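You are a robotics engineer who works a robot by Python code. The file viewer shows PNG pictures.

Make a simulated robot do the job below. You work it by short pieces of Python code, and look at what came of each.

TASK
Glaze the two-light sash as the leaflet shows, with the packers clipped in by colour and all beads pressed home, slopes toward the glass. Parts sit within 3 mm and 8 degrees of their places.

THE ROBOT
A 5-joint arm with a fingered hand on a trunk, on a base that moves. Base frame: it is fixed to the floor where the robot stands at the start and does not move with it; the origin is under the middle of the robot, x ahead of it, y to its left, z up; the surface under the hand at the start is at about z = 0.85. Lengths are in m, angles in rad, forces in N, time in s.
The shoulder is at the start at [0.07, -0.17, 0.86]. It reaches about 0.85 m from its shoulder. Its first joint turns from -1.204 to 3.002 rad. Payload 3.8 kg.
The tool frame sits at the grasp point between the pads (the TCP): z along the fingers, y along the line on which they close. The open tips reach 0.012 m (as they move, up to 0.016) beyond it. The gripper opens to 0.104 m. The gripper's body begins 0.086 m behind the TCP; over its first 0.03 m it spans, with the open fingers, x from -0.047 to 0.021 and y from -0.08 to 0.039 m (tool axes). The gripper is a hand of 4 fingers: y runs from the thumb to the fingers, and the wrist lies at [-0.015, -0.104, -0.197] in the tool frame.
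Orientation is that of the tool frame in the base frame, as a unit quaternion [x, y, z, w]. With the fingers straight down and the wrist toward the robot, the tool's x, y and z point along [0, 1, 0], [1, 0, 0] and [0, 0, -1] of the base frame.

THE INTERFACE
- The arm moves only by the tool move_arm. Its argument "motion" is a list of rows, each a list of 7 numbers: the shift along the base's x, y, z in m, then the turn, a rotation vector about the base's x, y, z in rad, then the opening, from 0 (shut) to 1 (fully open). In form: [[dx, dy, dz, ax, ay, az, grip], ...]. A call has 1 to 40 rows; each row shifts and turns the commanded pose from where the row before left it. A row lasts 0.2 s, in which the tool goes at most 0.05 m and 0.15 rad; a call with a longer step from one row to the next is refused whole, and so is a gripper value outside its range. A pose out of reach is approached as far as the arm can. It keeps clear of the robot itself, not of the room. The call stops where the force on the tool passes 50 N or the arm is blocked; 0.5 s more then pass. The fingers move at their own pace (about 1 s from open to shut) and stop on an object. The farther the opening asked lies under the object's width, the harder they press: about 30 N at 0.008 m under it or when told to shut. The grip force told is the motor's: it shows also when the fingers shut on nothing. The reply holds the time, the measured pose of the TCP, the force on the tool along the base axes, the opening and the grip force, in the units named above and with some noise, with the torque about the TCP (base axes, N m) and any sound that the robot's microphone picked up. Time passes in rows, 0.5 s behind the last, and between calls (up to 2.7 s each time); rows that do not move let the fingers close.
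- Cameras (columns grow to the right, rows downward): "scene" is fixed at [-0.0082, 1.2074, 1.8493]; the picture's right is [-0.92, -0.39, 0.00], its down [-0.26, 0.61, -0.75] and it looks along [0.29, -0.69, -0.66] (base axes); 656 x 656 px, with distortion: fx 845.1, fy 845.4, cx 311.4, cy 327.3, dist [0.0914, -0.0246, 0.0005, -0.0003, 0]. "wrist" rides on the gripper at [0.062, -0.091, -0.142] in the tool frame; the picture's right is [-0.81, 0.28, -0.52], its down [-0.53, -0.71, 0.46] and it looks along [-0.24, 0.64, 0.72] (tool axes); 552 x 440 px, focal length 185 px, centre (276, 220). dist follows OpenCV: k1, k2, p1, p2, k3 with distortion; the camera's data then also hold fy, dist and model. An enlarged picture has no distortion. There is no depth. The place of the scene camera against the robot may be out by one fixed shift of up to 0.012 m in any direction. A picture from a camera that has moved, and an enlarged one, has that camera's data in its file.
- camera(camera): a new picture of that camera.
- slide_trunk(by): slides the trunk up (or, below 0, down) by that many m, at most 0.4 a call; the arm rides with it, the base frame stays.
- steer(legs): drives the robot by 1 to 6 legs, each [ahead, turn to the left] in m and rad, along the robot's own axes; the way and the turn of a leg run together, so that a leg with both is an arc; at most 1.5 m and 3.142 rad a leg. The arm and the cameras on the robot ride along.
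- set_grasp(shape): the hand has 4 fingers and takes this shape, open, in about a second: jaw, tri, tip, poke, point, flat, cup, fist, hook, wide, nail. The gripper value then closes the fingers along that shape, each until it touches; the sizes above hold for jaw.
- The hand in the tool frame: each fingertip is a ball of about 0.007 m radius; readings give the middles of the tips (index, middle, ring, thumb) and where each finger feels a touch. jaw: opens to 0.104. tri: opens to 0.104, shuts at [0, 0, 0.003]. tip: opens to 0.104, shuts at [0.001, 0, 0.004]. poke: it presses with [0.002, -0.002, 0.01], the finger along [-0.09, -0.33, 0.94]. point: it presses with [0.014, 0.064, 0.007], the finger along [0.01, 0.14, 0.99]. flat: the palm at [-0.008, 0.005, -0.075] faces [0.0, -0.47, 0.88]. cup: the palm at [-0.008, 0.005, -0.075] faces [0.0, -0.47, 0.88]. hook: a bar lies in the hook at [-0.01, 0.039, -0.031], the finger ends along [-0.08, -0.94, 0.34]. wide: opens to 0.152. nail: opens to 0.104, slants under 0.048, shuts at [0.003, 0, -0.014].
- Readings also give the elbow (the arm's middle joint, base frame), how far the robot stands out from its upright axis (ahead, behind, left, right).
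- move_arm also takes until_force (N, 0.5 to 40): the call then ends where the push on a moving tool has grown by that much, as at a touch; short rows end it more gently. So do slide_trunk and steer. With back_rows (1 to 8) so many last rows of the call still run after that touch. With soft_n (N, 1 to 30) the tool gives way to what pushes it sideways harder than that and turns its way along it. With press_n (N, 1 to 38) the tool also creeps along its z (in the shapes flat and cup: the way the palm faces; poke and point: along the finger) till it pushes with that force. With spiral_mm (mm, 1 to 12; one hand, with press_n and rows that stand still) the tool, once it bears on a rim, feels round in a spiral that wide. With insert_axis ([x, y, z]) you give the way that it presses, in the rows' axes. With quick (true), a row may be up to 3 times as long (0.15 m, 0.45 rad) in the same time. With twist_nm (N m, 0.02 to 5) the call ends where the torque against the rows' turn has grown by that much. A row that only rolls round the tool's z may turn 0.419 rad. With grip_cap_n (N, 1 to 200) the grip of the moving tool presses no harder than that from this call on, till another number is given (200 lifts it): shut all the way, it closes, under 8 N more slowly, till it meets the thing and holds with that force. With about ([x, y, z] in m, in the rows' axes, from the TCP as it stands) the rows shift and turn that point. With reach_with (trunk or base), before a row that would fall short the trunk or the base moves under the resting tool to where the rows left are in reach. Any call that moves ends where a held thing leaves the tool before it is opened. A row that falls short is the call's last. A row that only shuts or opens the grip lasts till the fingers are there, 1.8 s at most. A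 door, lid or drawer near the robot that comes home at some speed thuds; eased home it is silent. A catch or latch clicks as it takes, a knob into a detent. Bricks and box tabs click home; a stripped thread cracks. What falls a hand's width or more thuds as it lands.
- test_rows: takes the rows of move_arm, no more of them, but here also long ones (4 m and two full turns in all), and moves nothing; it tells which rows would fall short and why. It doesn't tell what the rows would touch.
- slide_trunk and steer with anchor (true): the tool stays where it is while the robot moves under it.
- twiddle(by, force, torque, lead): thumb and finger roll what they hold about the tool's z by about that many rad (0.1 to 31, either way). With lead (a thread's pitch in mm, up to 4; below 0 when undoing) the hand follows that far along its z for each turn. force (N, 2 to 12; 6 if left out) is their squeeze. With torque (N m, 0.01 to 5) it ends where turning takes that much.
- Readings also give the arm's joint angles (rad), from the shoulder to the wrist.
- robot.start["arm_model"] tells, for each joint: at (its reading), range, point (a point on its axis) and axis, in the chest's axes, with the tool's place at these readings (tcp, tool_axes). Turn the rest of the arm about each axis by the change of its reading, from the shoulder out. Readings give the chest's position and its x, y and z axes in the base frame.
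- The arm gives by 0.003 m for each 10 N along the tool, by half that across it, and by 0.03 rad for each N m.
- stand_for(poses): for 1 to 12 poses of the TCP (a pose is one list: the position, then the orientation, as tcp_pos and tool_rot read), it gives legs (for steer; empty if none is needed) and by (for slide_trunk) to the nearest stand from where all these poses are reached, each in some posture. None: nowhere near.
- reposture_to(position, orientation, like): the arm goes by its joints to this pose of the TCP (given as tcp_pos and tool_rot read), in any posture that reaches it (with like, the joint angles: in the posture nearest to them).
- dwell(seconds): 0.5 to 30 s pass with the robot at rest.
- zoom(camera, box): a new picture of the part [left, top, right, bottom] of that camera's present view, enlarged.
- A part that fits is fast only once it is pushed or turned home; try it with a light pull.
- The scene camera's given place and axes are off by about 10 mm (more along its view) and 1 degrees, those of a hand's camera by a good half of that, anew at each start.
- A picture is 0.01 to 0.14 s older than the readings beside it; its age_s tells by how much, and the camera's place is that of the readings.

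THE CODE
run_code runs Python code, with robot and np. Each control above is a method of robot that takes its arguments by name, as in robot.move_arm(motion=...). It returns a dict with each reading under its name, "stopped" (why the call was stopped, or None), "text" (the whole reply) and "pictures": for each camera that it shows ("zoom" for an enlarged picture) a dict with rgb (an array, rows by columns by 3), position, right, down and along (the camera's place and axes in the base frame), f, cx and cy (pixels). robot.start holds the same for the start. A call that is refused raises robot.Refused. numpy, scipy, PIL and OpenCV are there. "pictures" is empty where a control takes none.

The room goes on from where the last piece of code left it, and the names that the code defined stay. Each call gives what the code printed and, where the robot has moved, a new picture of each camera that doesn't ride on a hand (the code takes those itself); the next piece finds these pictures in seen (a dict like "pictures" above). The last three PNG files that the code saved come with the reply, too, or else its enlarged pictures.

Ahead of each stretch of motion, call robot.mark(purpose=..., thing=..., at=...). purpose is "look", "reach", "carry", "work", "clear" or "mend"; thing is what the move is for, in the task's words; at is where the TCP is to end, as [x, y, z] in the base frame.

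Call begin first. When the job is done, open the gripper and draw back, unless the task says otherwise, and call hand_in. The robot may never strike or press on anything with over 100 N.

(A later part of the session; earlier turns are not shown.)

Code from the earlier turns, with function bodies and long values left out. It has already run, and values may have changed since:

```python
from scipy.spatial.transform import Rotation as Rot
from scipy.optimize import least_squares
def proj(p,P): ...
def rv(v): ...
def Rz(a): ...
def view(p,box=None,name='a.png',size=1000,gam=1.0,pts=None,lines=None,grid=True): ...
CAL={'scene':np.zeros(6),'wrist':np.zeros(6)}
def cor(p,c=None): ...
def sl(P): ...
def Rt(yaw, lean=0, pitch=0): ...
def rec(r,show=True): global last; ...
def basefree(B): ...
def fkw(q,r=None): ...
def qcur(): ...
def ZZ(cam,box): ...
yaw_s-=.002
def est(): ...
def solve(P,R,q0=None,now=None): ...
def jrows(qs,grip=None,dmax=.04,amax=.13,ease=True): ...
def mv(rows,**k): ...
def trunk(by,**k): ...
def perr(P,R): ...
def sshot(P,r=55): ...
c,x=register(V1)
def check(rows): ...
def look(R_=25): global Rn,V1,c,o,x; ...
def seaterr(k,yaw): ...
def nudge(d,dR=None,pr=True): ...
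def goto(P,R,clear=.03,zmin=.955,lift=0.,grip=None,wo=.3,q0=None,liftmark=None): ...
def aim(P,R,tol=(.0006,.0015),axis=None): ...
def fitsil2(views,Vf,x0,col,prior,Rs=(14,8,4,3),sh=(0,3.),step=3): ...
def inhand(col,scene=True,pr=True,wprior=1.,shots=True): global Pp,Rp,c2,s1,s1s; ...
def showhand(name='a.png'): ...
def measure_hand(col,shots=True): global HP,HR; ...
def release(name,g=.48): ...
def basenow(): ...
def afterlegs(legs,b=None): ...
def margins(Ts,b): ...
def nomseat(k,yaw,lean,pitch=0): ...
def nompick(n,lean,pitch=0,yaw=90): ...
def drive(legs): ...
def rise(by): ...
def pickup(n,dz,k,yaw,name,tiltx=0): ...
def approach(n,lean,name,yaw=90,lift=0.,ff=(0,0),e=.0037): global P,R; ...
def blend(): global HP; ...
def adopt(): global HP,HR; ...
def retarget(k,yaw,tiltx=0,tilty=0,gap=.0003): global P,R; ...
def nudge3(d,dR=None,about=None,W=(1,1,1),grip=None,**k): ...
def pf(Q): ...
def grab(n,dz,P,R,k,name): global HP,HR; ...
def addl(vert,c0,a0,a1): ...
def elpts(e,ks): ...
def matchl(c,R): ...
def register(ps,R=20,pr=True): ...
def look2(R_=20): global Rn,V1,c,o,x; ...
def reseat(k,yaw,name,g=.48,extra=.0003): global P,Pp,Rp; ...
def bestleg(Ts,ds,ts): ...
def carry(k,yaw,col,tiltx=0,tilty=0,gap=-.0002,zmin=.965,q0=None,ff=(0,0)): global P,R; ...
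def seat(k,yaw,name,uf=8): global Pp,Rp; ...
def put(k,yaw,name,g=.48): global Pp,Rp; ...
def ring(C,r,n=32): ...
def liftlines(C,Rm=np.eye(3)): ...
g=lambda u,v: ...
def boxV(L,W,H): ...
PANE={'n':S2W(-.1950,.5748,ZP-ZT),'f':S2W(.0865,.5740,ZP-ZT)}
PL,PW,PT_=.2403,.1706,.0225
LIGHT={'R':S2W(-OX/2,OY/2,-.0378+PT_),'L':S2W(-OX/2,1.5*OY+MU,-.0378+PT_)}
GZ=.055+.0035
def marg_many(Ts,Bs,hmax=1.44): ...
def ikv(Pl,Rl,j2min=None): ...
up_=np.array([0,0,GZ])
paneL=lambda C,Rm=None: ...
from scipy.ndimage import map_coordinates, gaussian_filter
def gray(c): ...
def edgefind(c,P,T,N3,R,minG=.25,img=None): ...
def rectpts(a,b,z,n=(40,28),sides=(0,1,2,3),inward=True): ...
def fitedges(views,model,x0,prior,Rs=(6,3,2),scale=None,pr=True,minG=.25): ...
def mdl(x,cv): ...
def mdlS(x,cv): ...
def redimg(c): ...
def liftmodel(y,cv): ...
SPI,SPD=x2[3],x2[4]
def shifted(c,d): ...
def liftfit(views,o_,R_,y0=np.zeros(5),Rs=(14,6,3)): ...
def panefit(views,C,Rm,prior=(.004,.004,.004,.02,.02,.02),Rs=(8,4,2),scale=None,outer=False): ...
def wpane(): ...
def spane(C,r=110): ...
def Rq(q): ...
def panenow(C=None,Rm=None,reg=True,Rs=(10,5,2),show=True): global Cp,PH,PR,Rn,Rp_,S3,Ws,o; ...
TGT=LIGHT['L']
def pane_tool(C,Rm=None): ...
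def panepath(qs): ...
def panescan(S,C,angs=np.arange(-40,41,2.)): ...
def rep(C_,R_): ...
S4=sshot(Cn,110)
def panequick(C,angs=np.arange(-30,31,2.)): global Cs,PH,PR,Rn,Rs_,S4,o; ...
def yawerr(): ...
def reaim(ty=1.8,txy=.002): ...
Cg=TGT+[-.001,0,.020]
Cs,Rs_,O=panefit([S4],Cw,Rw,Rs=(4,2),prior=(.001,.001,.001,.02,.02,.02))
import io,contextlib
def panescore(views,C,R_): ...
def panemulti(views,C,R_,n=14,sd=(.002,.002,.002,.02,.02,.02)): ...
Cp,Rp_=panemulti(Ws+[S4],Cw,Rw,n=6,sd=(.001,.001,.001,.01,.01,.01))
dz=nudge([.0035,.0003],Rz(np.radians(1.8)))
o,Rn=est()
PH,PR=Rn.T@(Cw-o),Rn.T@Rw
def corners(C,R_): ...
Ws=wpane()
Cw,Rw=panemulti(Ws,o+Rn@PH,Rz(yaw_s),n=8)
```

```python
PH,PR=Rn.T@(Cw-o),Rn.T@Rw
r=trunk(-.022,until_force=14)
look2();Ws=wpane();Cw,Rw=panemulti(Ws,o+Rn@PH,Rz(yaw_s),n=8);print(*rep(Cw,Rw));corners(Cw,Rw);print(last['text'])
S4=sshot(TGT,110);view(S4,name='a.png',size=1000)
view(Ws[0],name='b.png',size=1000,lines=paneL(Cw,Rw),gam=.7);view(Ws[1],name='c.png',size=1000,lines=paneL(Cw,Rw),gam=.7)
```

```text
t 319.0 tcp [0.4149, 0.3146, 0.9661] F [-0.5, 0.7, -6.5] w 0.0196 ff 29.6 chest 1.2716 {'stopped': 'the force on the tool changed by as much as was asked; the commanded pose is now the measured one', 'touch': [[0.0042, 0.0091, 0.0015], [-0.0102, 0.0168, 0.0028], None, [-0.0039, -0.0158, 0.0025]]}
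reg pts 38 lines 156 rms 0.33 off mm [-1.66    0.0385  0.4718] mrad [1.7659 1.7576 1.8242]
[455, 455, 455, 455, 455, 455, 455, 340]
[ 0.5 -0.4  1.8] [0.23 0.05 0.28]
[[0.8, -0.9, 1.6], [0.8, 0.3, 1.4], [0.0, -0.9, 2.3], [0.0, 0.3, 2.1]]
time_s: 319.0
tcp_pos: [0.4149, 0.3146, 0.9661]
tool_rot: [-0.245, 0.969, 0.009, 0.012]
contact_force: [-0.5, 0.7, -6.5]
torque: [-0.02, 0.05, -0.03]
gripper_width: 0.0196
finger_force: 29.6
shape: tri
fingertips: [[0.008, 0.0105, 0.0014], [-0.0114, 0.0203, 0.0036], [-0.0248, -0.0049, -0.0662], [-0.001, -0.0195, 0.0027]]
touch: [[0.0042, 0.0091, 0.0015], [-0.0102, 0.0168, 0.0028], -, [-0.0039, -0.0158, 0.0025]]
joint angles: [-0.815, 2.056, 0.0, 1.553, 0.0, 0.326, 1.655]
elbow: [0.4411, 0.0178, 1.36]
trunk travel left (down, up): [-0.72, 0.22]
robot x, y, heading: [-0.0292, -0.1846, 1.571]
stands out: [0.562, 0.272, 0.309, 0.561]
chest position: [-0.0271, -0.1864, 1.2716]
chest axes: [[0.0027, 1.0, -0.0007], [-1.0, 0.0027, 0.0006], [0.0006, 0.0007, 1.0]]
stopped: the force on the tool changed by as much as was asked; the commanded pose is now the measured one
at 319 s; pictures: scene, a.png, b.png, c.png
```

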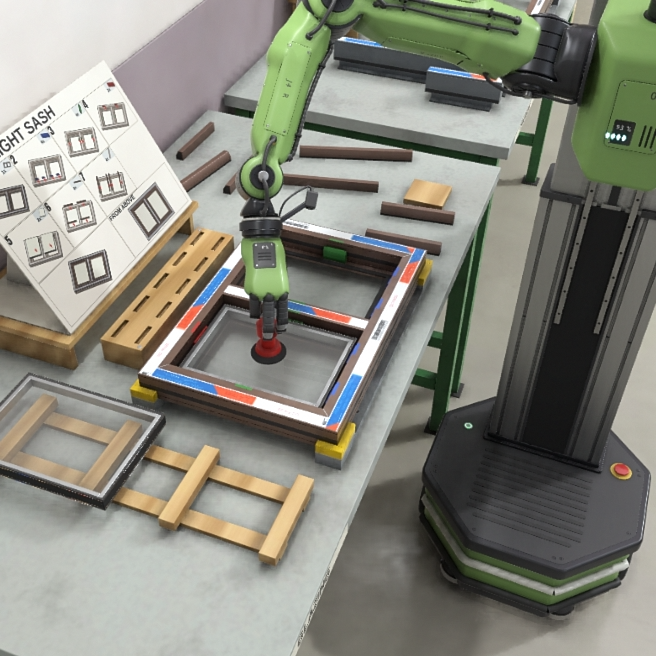

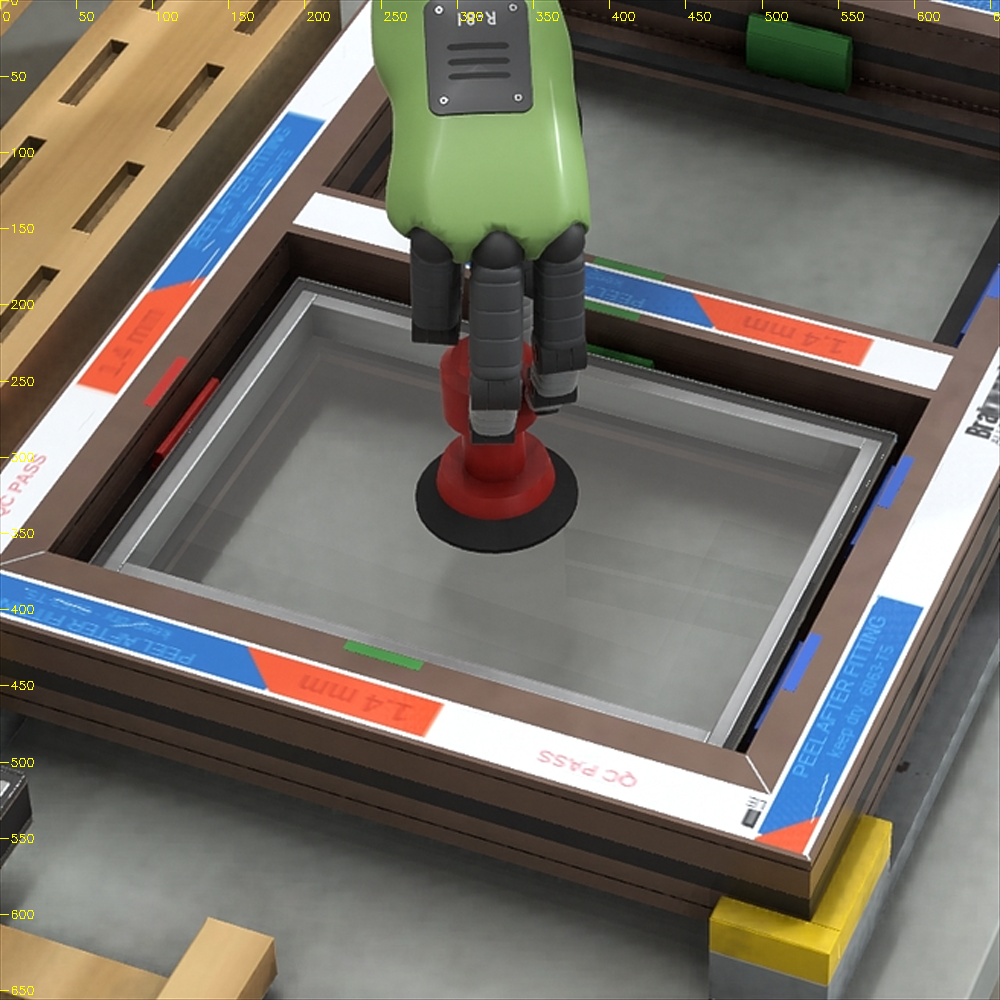

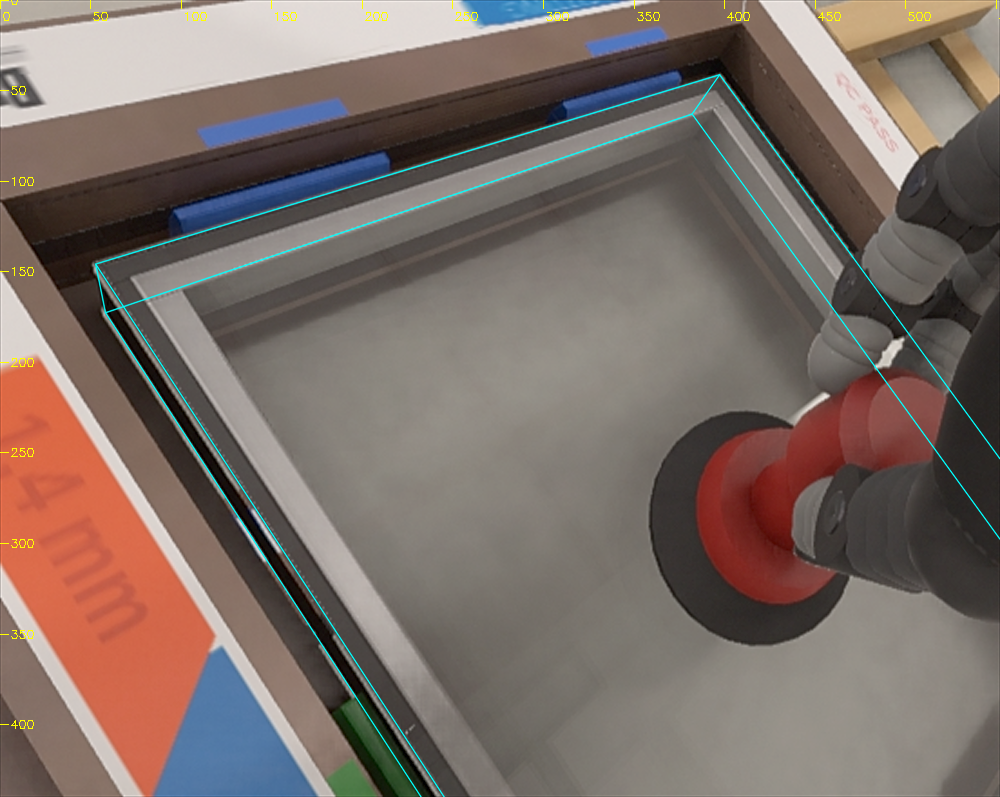

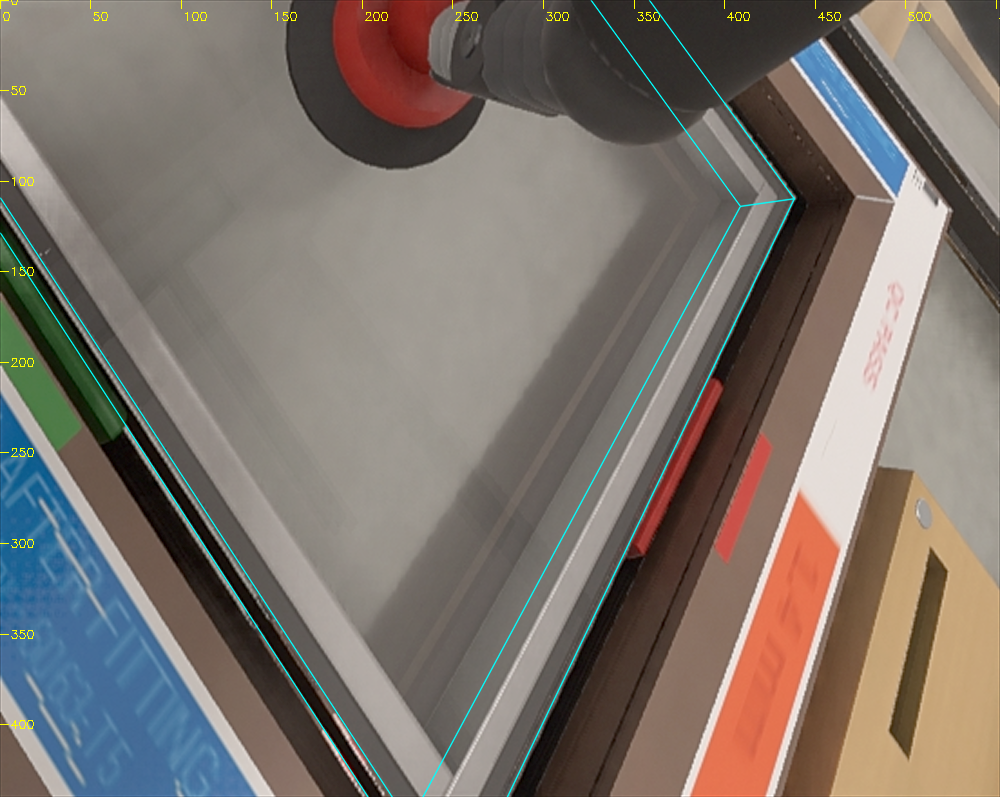

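```python
robot.mark(purpose='work',thing='seat the first pane and free the suction lifter',at=[float(v) for v in TGT+up_])
r=trunk(-.016,until_force=22);print(r['torque'],r.get('heard'))
look2();Ws=wpane();Cw,Rw=panemulti(Ws,TGT+[0,0,.001],Rz(yaw_s),n=5,sd=(.001,.001,.001,.005,.005,.005));print(*rep(Cw,Rw));corners(Cw,Rw)
r=trunk(.009);print(r['torque'],r.get('heard'))
look2();Ws=wpane();Cw,Rw=panemulti(Ws,TGT+[0,0,.003],Rz(yaw_s),n=8);print(*rep(Cw,Rw));corners(Cw,Rw)
s1=sshot(TGT+[0,0,.03]);view(s1,name='a.png',size=900,gam=.8)
```

```text
t 320.5 tcp [0.4142, 0.3162, 0.9658] F [0.2, -4.9, -1.3] w 0.0183 ff 30.3 chest 1.2630 {'stopped': 'the force on the tool changed by as much as was asked; the commanded pose is now the measured one', 'touch': [[0.0048, 0.0081, 0.0015], [-0.0093, 0.0161, 0.0034], None, [-0.0022, -0.0169, 0.0032]]}
[-0.01, -0.04, 0.01] None
reg pts 39 lines 148 rms 0.28 off mm [-1.58   -1.8474 -0.2881] mrad [1.2855 2.4838 3.182 ]
[451, 451, 451, 451, 451]
[0.4 0.4 1.9] [ 0.22  0.12 -0.08]
[[0.2, 0.6, 1.8], [0.2, 0.3, 1.3], [0.5, 0.6, 2.5], [0.5, 0.3, 2.0]]
t 321.4 tcp [0.4154, 0.3169, 0.9715] F [-0.4, -0.1, -8.9] w 0.0185 ff 29.3 chest 1.2728 {'touch': [[0.0047, 0.0088, 0.0032], [-0.0078, 0.0179, 0.004], None, [-0.0024, -0.0161, 0.0034]]}
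[0.02, 0.04, -0.05] None
reg pts 40 lines 155 rms 0.29 off mm [-1.281  -1.7161  0.1676] mrad [1.5984 1.1829 0.7942]
[457, 457, 457, 407, 370, 367, 343, 324]
[0.4 0.1 6. ] [-1.57  0.81  0.69]
[[1.2, -1.9, 10.1], [1.1, 1.0, 6.6], [-0.9, -2.0, 5.5], [-1.0, 0.9, 2.0]]
at 321 s; pictures: scene, a.png
```

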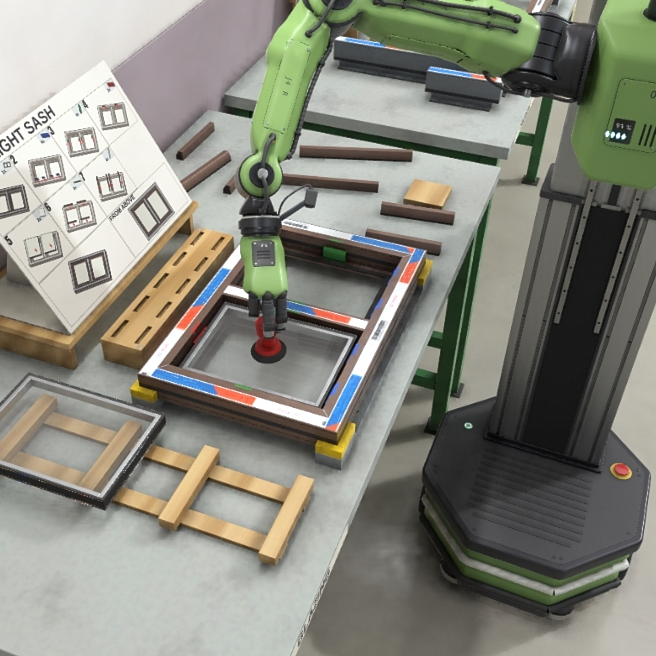

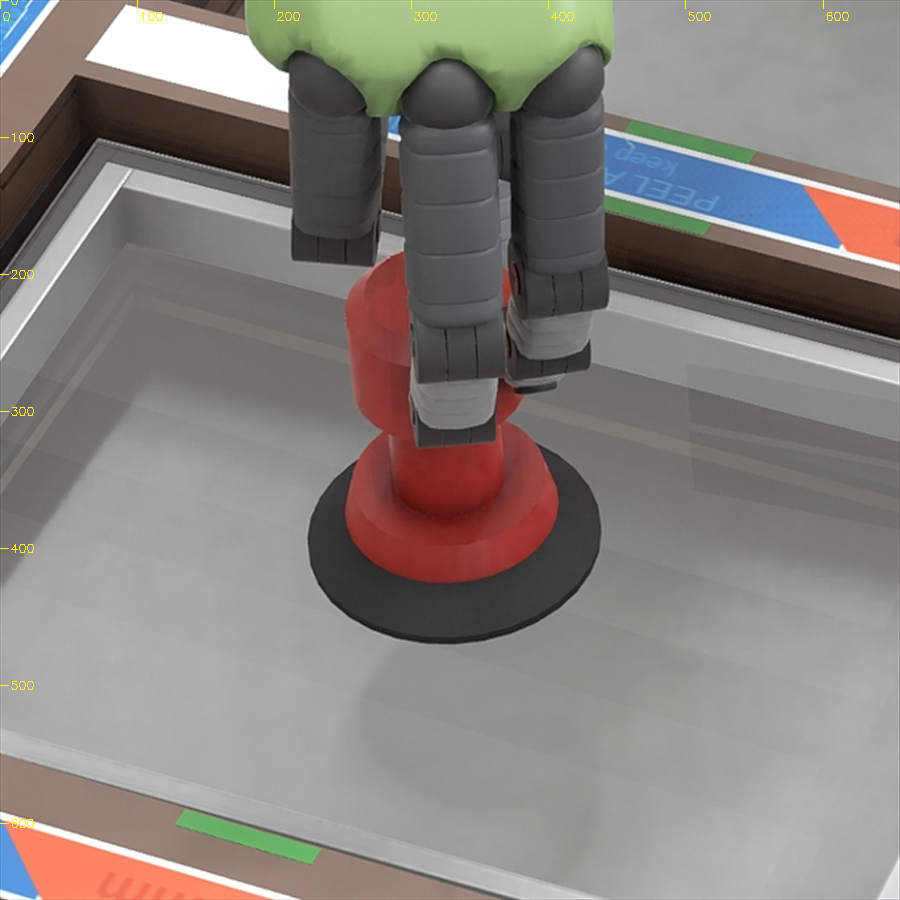

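```python
for k_ in LIGHT: LIGHT[k_]=np.array([LIGHT[k_][0],LIGHT[k_][1],.9047])
TGT=LIGHT['L']
robot.mark(purpose='mend',thing='grip the suction lifter anew on the seated pane',at=[float(v) for v in TGT+up_])
r=trunk(-.008,until_force=14)
r=mv([[0,0,0,0,0,0,.55]])
look2();Ws=wpane();Cw,Rw=panemulti(Ws,TGT,Rz(yaw_s),n=5,sd=(.001,.001,.001,.005,.005,.005));print(*rep(Cw,Rw));corners(Cw,Rw)
W1=cor(ZZ('wrist',[215,222,325,310]),CAL['wrist']+x);s1=sshot(TGT+[0,0,.03])
view(W1,name='b.png',size=900,gam=.8,lines=liftlines(Cw));view(s1,name='a.png',size=900,gam=.8,lines=liftlines(Cw))
print(o,Rn.T@(Cw-o))
```

```text
t 322.5 tcp [0.4162, 0.3162, 0.9675] F [0.0, -7.1, -1.4] w 0.0186 ff 30.6 chest 1.2650 {'touch': [[0.0058, 0.0081, 0.002], [-0.007, 0.0154, 0.0043], None, [-0.001, -0.0157, 0.0028]]}
t 325.5 tcp [0.4146, 0.3162, 0.9676] F [-0.5, 1.2, 0.0] w 0.0562 ff 0.1 chest 1.2686 {'mean force': [-0.65, -0.51, -1.52]}
reg pts 40 lines 146 rms 0.31 off mm [-0.7358 -2.1549  0.0005] mrad [ 1.4034  1.5346 -0.5698]
[457, 457, 457, 456, 456]
[ 0.7  0.5 -0. ] [ 0.21  0.14 -1.19]
[[-1.1, 3.1, -0.1], [-1.1, -1.9, -0.6], [2.5, 3.1, 0.6], [2.4, -1.9, 0.0]]
[0.4135 0.3153 0.9671] [-0.0063 -0.0018  0.0627]
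at 326 s; pictures: scene, b.png, a.png
```

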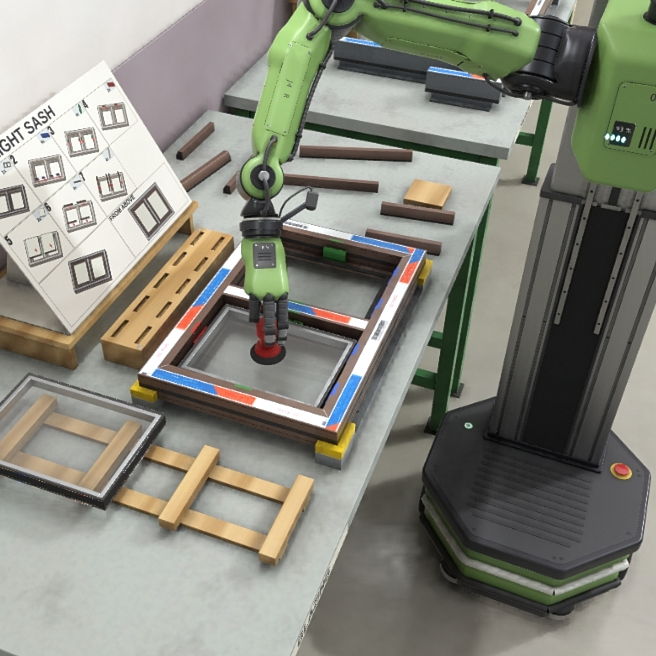

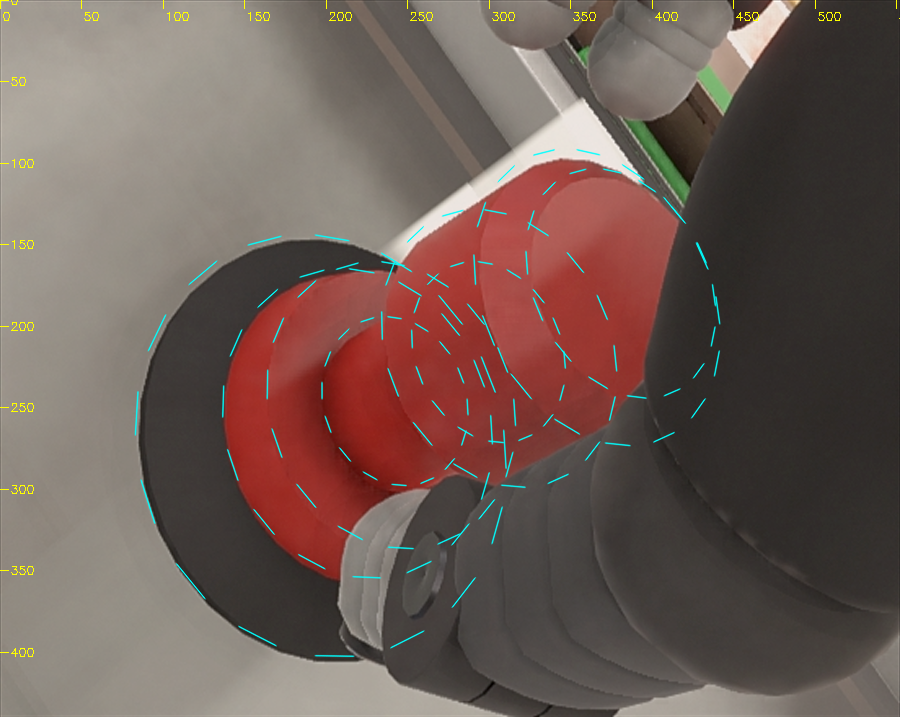

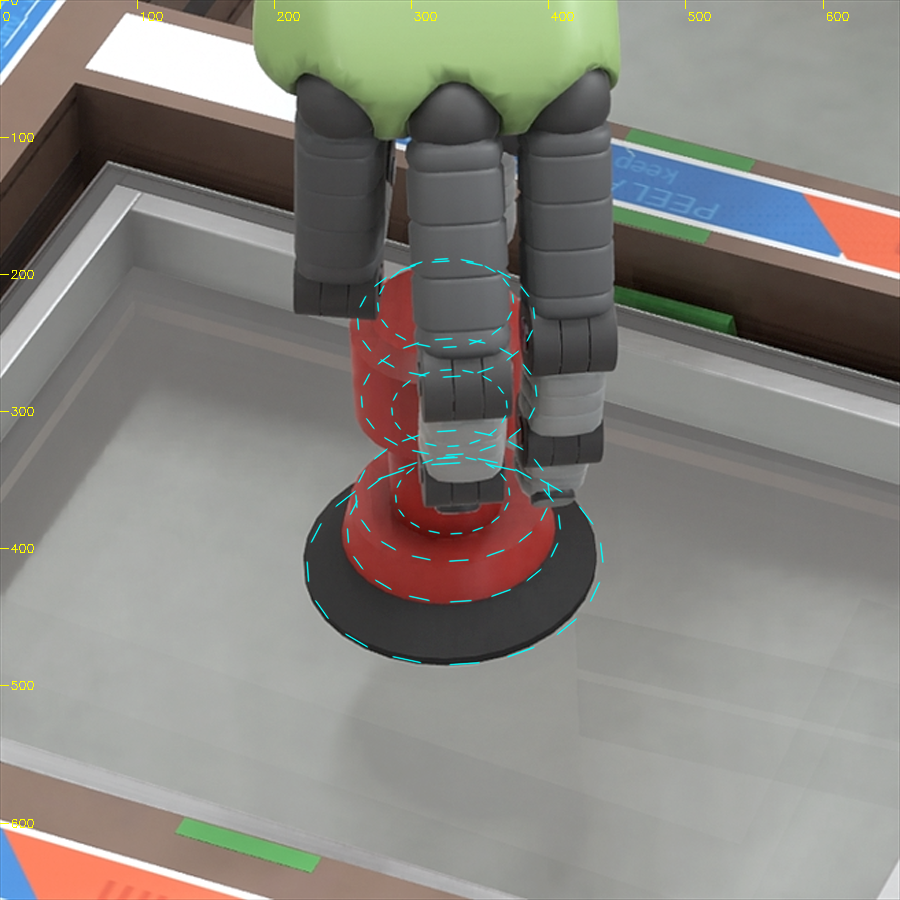

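```python
Kn=Cw+[.0012,.0005,GZ-.0036];Rg=Rt(117)
Pg=Kn-Rg@np.array([-.0005,0,.0036])
q,dh=solve(Pg,Rg,q0=qcur());print('dh',dh,'tool z after arm',Pg[2]-dh)
rows,path=jrows([q],dmax=.012,amax=.04);mv(rows)
look2();perr(Pg,Rg)
if abs(Pg[2]-o[2])>.0012: trunk(Pg[2]-o[2])
look2();perr(Pg,Rg)
# ways to tilt about the cup at the present trunk height
q0=qcur();p0,R0=fkw(q0)
for az in range(0,360,45):
    dirn=np.array([np.cos(np.radians(az)),np.sin(np.radians(az)),0]);ax=np.cross([0,0,1],dirn);piv=p0-[0,0,GZ]+dirn*.029;a_=R0.T@(piv-p0);Rg_=rv(ax*np.radians(10))@R0
    def f(q):
        p,r=fkw(q);return np.r_[p+r@a_-piv,.05*np.array([1,1,.1])*Rot.from_matrix(r@Rg_.T).as_rotvec()]
    s=least_squares(f,q0);print(az,np.round(np.degrees(Rot.from_matrix(fkw(s.x)[1]@Rg_.T).as_rotvec()),1),np.round(s.fun[:3]*1e3,1))
```

```text
dh -0.011626940823604888 tool z after arm 0.974801636030866
t 326.5 tcp [0.4247, 0.3171, 0.9722] F [-0.1, 0.4, 0.0] w 0.0562 ff 0.0 chest 1.2686 {}
reg pts 40 lines 157 rms 0.21 off mm [-1.1568 -2.0079  0.0307] mrad [1.3199 2.1284 1.1618]
err mm [ 1.53   -1.79    9.4075] deg [-0.0275 -0.0726  0.0892]
t 327.1 tcp [0.4257, 0.3176, 0.9644] F [0.1, 1.0, -0.6] w 0.0562 ff 0.0 chest 1.2606 {}
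reg pts 39 lines 149 rms 0.18 off mm [-2.2493 -0.5896 -0.3742] mrad [1.316  3.5432 0.2707]
err mm [ 1.669  -1.4268  0.3851] deg [-0.0564 -0.1577  0.0819]
0 [  0.1  -0.3 -19.6] [-0.  -0.1  0.1]
45 [  0.1  -0.4 -18.6] [-0.  -0.1  0.1]
90 [ 0.  -0.1 -2.6] [-0. -0.  0.]
135 [-0.   0.4 14.6] [ 0.   0.1 -0. ]
180 [-0.   0.4 19.2] [ 0.   0.1 -0.1]
225 [-0.1  0.3 15.7] [ 0.   0.1 -0.1]
270 [-0.1  0.1  7.5] [ 0.  0. -0.]
315 [ 0.1 -0.1 -6.4] [-0. -0.  0.]
at 327 s; pictures: scene, 1053_zoom.png, 1054_zoom.png, 1055_zoom.png
```

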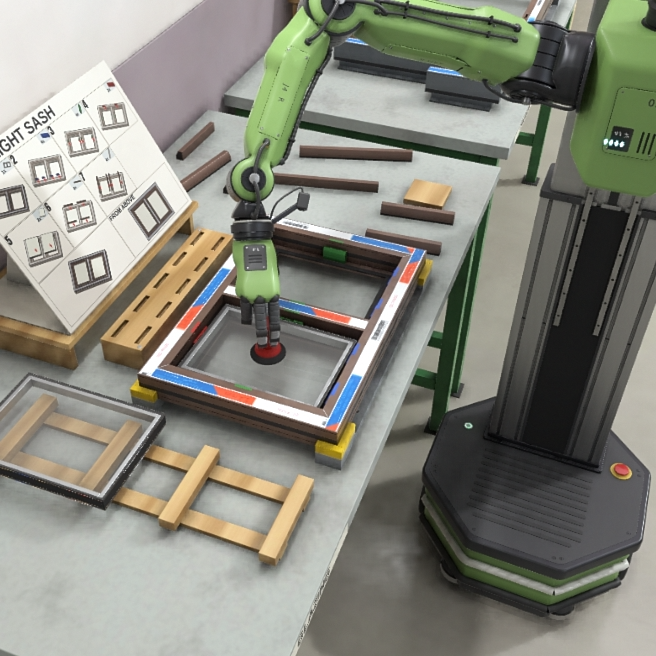

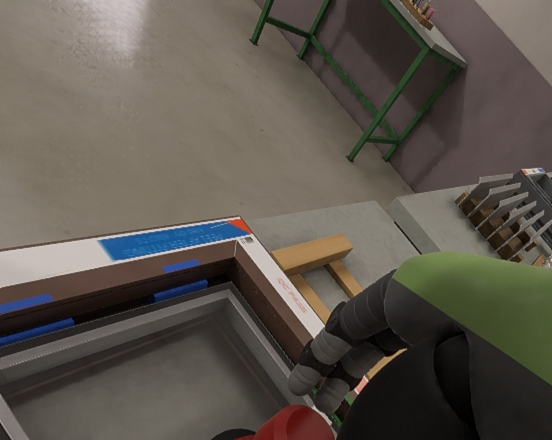

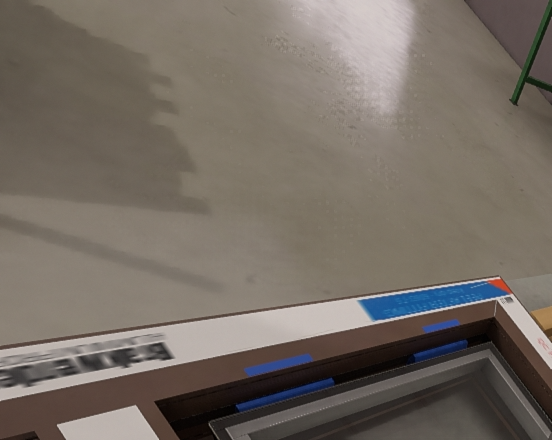

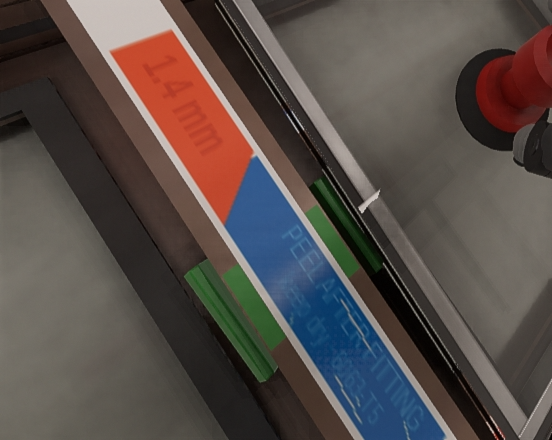

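```python
d_=Rn[:,1]*(Rn[:,1]@(Pg-o));d_[2]=0
nudge3(d_,grip=.4)
r=mv([[0,0,0,0,0,0,0.]],grip_cap_n=30);print(r['fingertips'])
def tiltq(az,deg,rim=.029,n=8,up=0.):
    q0=qcur();p0,R0=fkw(q0);dirn=np.array([np.cos(np.radians(az)),np.sin(np.radians(az)),0]);ax=np.cross([0,0,1],dirn);piv=p0-[0,0,GZ]+dirn*rim;a_=R0.T@(piv-p0);qs=[];qq=q0
    for u in np.linspace(0,1,n+1)[1:]:
        Rg_=rv(ax*np.radians(deg*u))@R0
        def f(q):
            p,r=fkw(q);return np.r_[p+r@a_-piv-[0,0,up*u],.05*np.array([1,1,.1])*Rot.from_matrix(r@Rg_.T).as_rotvec()]
        qq=least_squares(f,qq).x;qs.append(qq)
    print('yaw given',np.degrees(Rot.from_matrix(fkw(qq)[1]@Rg_.T).as_rotvec()));return qs
robot.mark(purpose='work',thing='peel the suction lifter off the first pane',at=[float(v) for v in TGT+up_])
QUP=qcur()
rows,path=jrows(tiltq(294,9),dmax=.004,amax=.025);check(rows);print(len(rows))
r=mv(rows,until_force=20);print(r['text'])
look2();Ws=wpane();Cw,Rw=panemulti(Ws,TGT,Rz(yaw_s),n=8);print(*rep(Cw,Rw));corners(Cw,Rw)
W1=cor(ZZ('wrist',[215,222,325,310]),CAL['wrist']+x);s1=sshot(TGT+[0,0,.03])
view(W1,name='b.png',size=900,gam=.8);view(s1,name='a.png',size=900,gam=.8,lines=liftlines(Cw))
```

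```text
turn given up (deg) [-0.0667 -0.442  -0.2226]
t 327.8 tcp [0.4227, 0.3207, 0.9635] F [-0.7, 0.0, 0.9] w 0.0485 ff 3.2 chest 1.2598 {}
t 329.5 tcp [0.4222, 0.3203, 0.9635] F [-0.9, 0.2, 0.5] w 0.0238 ff 30.1 chest 1.2598 {'mean force': [-0.63, 0.49, -0.03], 'touch': [[0.0063, 0.0156, 0.004], [-0.0079, 0.014, 0.003], None, [0.0001, -0.0179, 0.0015]]}
[[0.0079, 0.0176, 0.0042], [-0.0095, 0.018, 0.0028], [-0.0251, -0.0075, -0.0607], [-0.0002, -0.0225, 0.0013]]
yaw given [ 0.0003 -0.0005 -0.0336]
8
t 331.4 tcp [0.4248, 0.3114, 0.9662] F [-4.4, 4.7, -4.3] w 0.0212 ff 29.8 chest 1.2599 {'touch': [[0.0073, 0.0151, 0.0043], [-0.009, 0.0147, 0.0032], None, [-0.0002, -0.0157, 0.0016]]}
time_s: 331.4
tcp_pos: [0.4248, 0.3114, 0.9662]
tool_rot: [-0.227, 0.971, 0.07, -0.012]
contact_force: [-4.4, 4.7, -4.3]
torque: [-0.11, -0.07, 0.06]
gripper_width: 0.0212
finger_force: 29.8
shape: tri
fingertips: [[0.0092, 0.0181, 0.0052], [-0.0116, 0.0191, 0.0038], [-0.0255, -0.0041, -0.0663], [-0.0009, -0.0213, 0.0023]]
touch: [[0.0073, 0.0151, 0.0043], [-0.009, 0.0147, 0.0032], -, [-0.0002, -0.0157, 0.0016]]
joint angles: [-0.719, 1.909, 0.0, 1.548, 0.0, 0.358, 1.583]
elbow: [0.4601, -0.024, 1.3262]
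joints allow a turn about the tool's z of: [0.0, 0.0]
trunk travel left (down, up): [-0.712, 0.228]
robot x, y, heading: [-0.0292, -0.1846, 1.572]
stands out: [0.556, 0.272, 0.309, 0.581]
chest position: [-0.0274, -0.1856, 1.2599]
chest axes: [[0.0026, 1.0, -0.0014], [-1.0, 0.0026, 0.0002], [0.0002, 0.0014, 1.0]]
reg pts 33 lines 150 rms 0.18 off mm [-0.6613 -2.3659 -0.6313] mrad [-0.0393  2.1018  0.1488]
[440, 440, 439, 439, 439, 438, 291, 210]
[ 0.8 -0.9  0.5] [ 0.62  0.12 -0.86]
[[-0.5, 1.1, -0.2], [-0.5, -2.5, -0.7], [2.1, 1.1, 1.6], [2.0, -2.5, 1.1]]
at 331 s; pictures: scene, b.png, a.png
```

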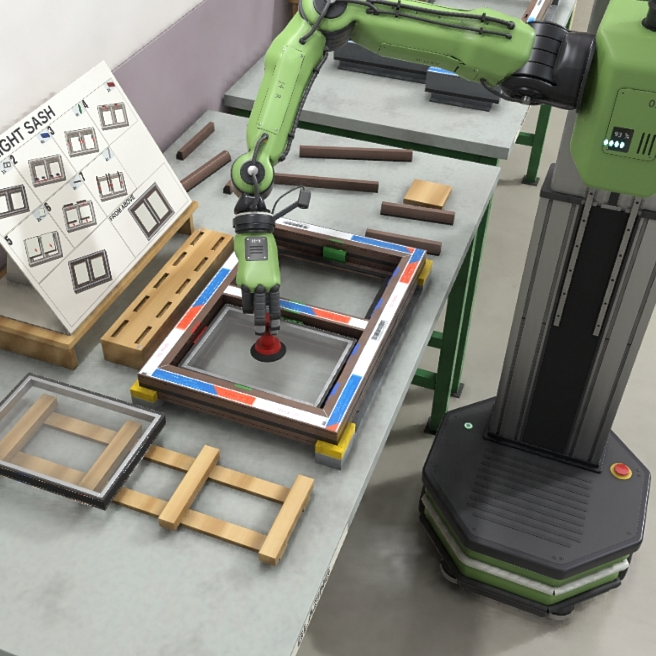

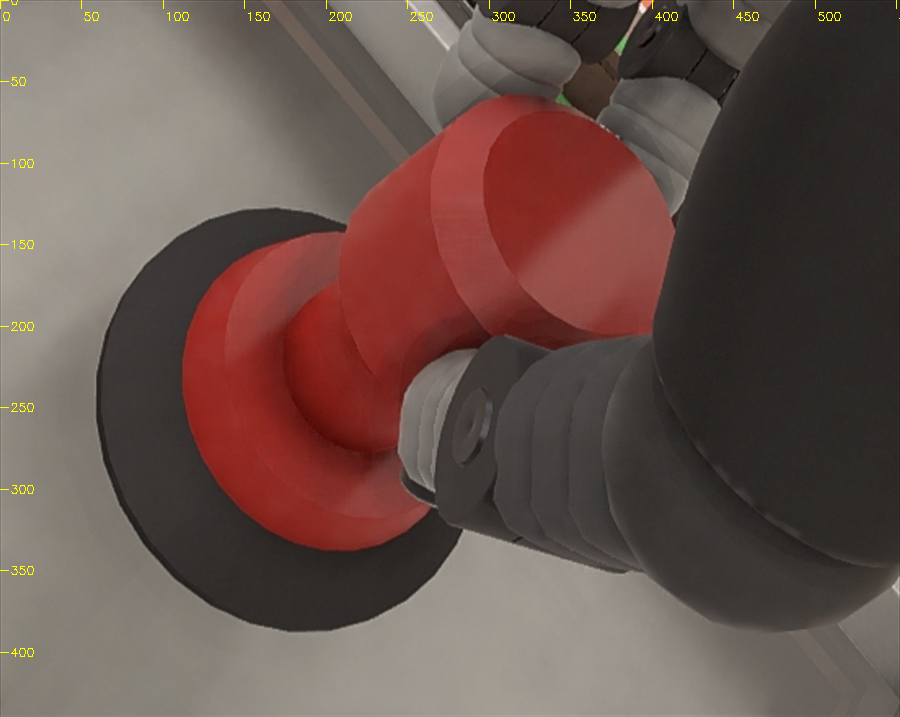

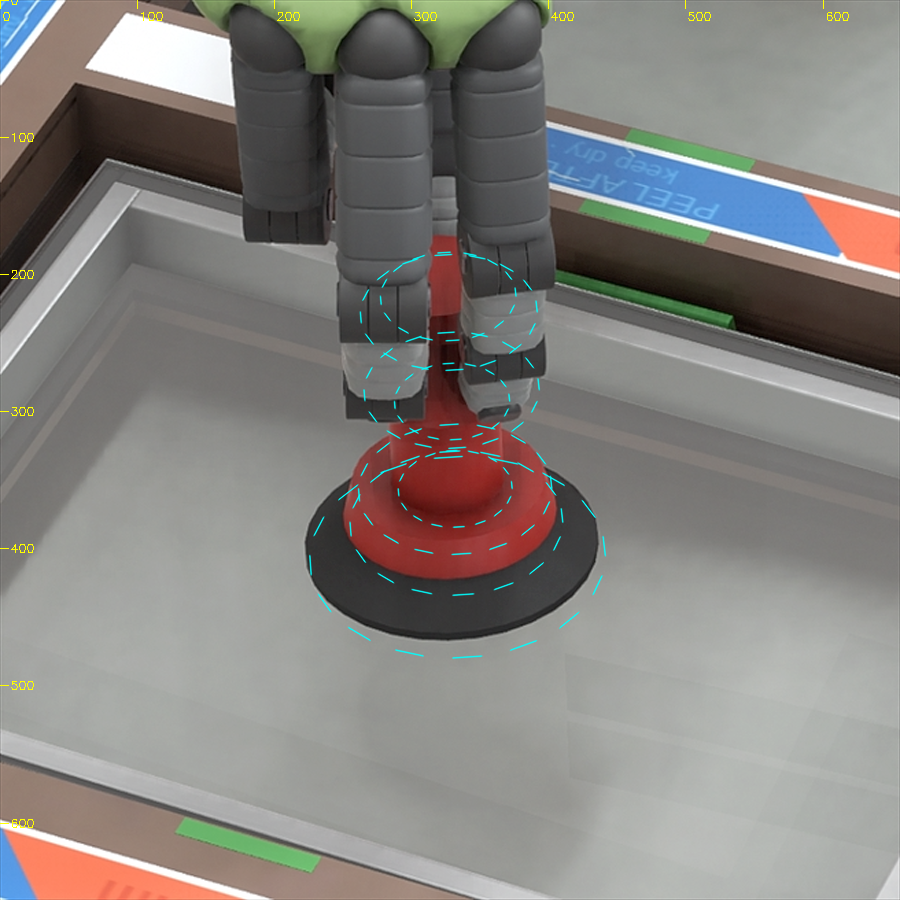

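```python
rows,path=jrows(tiltq(294,8,rim=0.,up=-.002),dmax=.003,amax=.02);check(rows);print(len(rows))
r=mv(rows,until_force=20);print(r['text'])
look2();Ws=wpane();Cw,Rw=panemulti(Ws,TGT,Rz(yaw_s),n=8);print(*rep(Cw,Rw));corners(Cw,Rw)
W1=cor(ZZ('wrist',[205,212,315,300]),CAL['wrist']+x);s1=sshot(TGT+[0,0,.03])
view(W1,name='b.png',size=900,gam=.8,lines=liftlines(Cw,Rw));view(s1,name='a.png',size=900,gam=.8,lines=liftlines(Cw,Rw))
```

```text
yaw given [-0.0045  0.006   0.5707]
9
t 333.7 tcp [0.431, 0.3044, 0.9684] F [-0.8, 0.3, 7.9] w 0.022 ff 30.0 chest 1.2586 {'touch': [[0.0066, 0.0152, 0.0046], [-0.0068, 0.0147, 0.0029], None, [0.0009, -0.0175, 0.0028]]}
time_s: 333.7
tcp_pos: [0.431, 0.3044, 0.9684]
tool_rot: [-0.233, 0.962, 0.143, -0.023]
contact_force: [-0.8, 0.3, 7.9]
torque: [-0.06, -0.03, 0.01]
gripper_width: 0.022
finger_force: 30.0
shape: tri
fingertips: [[0.0082, 0.0182, 0.0054], [-0.0079, 0.0192, 0.0032], [-0.0255, -0.0041, -0.0663], [0.0014, -0.0229, 0.001]]
touch: [[0.0066, 0.0152, 0.0046], [-0.0068, 0.0147, 0.0029], -, [0.0009, -0.0175, 0.0028]]
joint angles: [-0.623, 1.738, 0.0, 1.55, 0.0, 0.389, 1.438]
elbow: [0.4769, -0.0655, 1.2868]
joints allow a turn about the tool's z of: [0.0, 0.0]
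trunk travel left (down, up): [-0.712, 0.228]
robot x, y, heading: [-0.0292, -0.1848, 1.571]
stands out: [0.542, 0.272, 0.309, 0.592]
chest position: [-0.0287, -0.1876, 1.2586]
chest axes: [[0.0035, 1.0, 0.001], [-1.0, 0.0035, -0.0003], [-0.0003, -0.001, 1.0]]
reg pts 29 lines 122 rms 0.21 off mm [-1.1535 -0.7993 -0.6123] mrad [0.7217 2.5991 1.0875]
[416, 416, 416, 416, 416, 416, 416, 291]
[ 0.8 -0.7  0.2] [ 0.31  0.09 -0.7 ]
[[-0.3, 0.9, -0.1], [-0.3, -2.1, -0.4], [1.8, 0.9, 0.8], [1.8, -2.1, 0.5]]
at 334 s; pictures: scene, b.png, a.png
```

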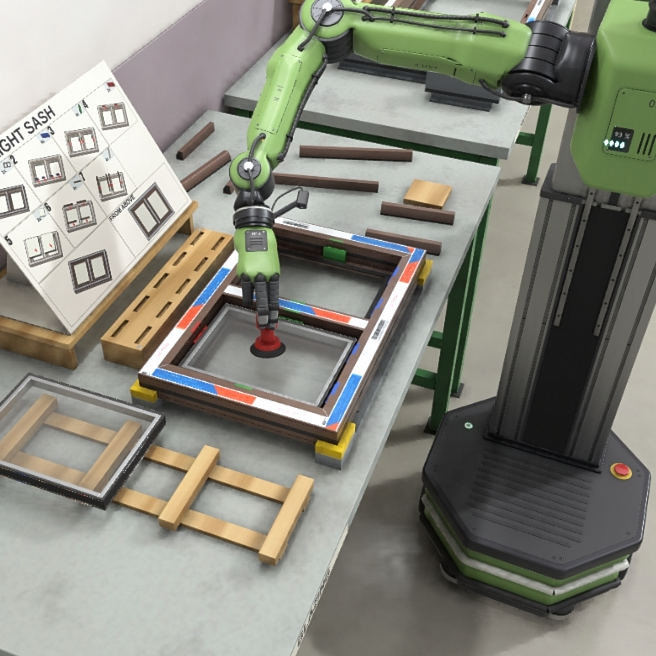

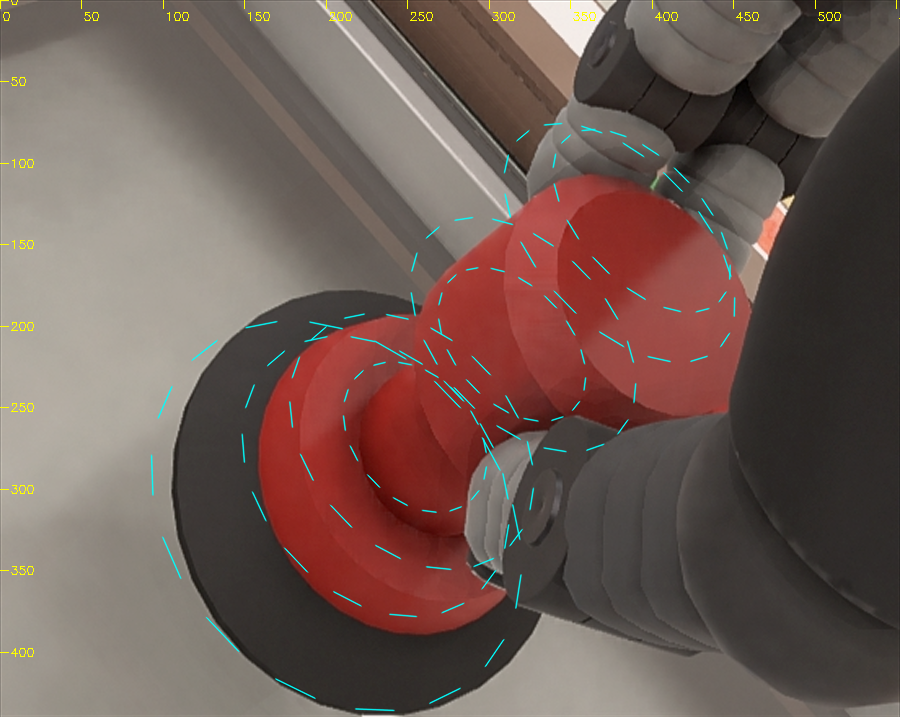

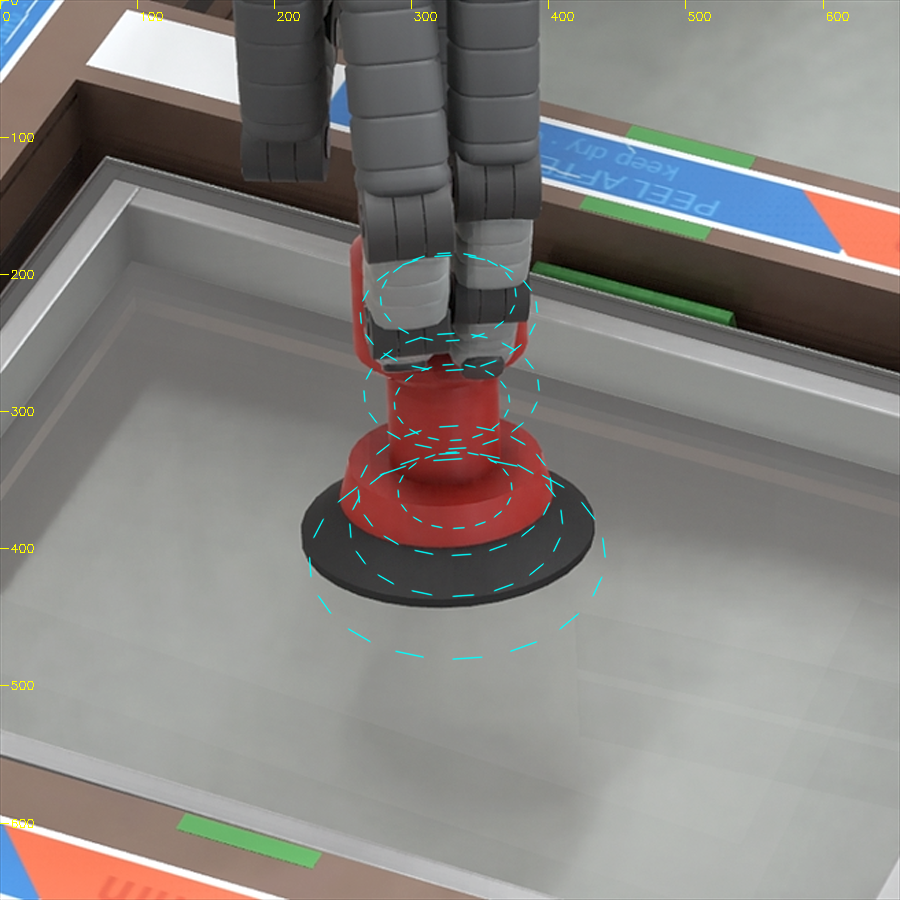

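```python
robot.mark(purpose='clear',thing='suction lifter off the first pane',at=[.431,.304,1.035])
r=trunk(.065,until_force=14)
look2();Ws=[cor(ZZ('wrist',b_),CAL['wrist']+x) for b_ in ([90,160,310,335],[170,265,390,440])];S4=sshot(TGT,110)
Cw,Rw=panemulti([S4],TGT,Rz(yaw_s),n=5,sd=(.001,.001,.0005,.003,.003,.01));print(*rep(Cw,Rw))
view(S4,name='a.png',size=1000)
Bs=[np.array([-.029,y_,np.pi/2]) for y_ in (-.26,-.24,-.22)]
for psi in (-5,5,15,25,35):
    m_,h_,q_=marg_many([(LIGHT['R']+up_,Rt(90+psi))],Bs,hmax=2);print(psi,m_.ravel(),h_.ravel(),q_[1,0])
Bs=[np.array([-.029,y_,np.pi/2]) for y_ in (.14,.17,.2)]
for psi in (5,10,15,20):
    m_,h_,q_=marg_many([(PANE['f']+up_,Rt(90+psi))],Bs,hmax=2);print(psi,m_.ravel(),h_.ravel(),q_[1,0])
print(basefree(np.array([[-.029,-.25,90.]])))
```

```text
t 338.2 tcp [0.4323, 0.3032, 1.0293] F [0.0, -1.2, 0.4] w 0.0207 ff 30.2 chest 1.3255 {'touch': [[0.0071, 0.0138, 0.0044], [-0.0082, 0.0143, 0.0031], None, [0.0009, -0.0182, 0.0034]]}
reg pts 32 lines 129 rms 0.23 off mm [-1.6351 -1.0354 -0.9926] mrad [0.5163 1.9806 1.8334]
[436, 430, 430, 430, 430]
[-7.2 11.2 13. ] [ 0.83 -0.53 -0.22]
-5 [0.2258 0.2306 0.2356] [1.4105 1.4261 1.4425] [-0.9213  1.4654  1.8464 -0.3282  1.535 ]
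5 [0.2247 0.2207 0.2166] [1.4118 1.4269 1.4418] [-0.9313  1.4868  1.7837 -0.1601  1.417 ]
15 [0.2139 0.2035 0.1932] [1.4094 1.4239 1.4379] [-0.9484  1.5274  1.7249  0.0025  1.3161]
25 [0.1978 0.1826 0.1677] [1.4039 1.4181 1.4314] [-0.9693  1.5793  1.669   0.1591  1.2232]
35 [0.1783 0.1591 0.1404] [1.396  1.4102 1.4234] [-0.9928  1.6384  1.6154  0.3088  1.133 ]
5 [0.2414 0.2367 0.2324] [1.2398 1.2777 1.3092] [-0.9152  1.7886  0.9498  0.6749  1.7192]
10 [0.254  0.2444 0.2359] [1.2189 1.2618 1.296 ] [-0.9075  1.8029  0.8977  0.7808  1.6644]
15 [0.2046 0.2508 0.2378] [1.1925 1.2431 1.2807] [-0.9011  1.8217  0.84    0.8924  1.6141]
20 [0.0951 0.2488 0.2387] [1.1544 1.2204 1.2633] [-0.8953  1.8455  0.7739  1.0126  1.5689]
[0.0028]
at 338 s; pictures: scene, a.png
```

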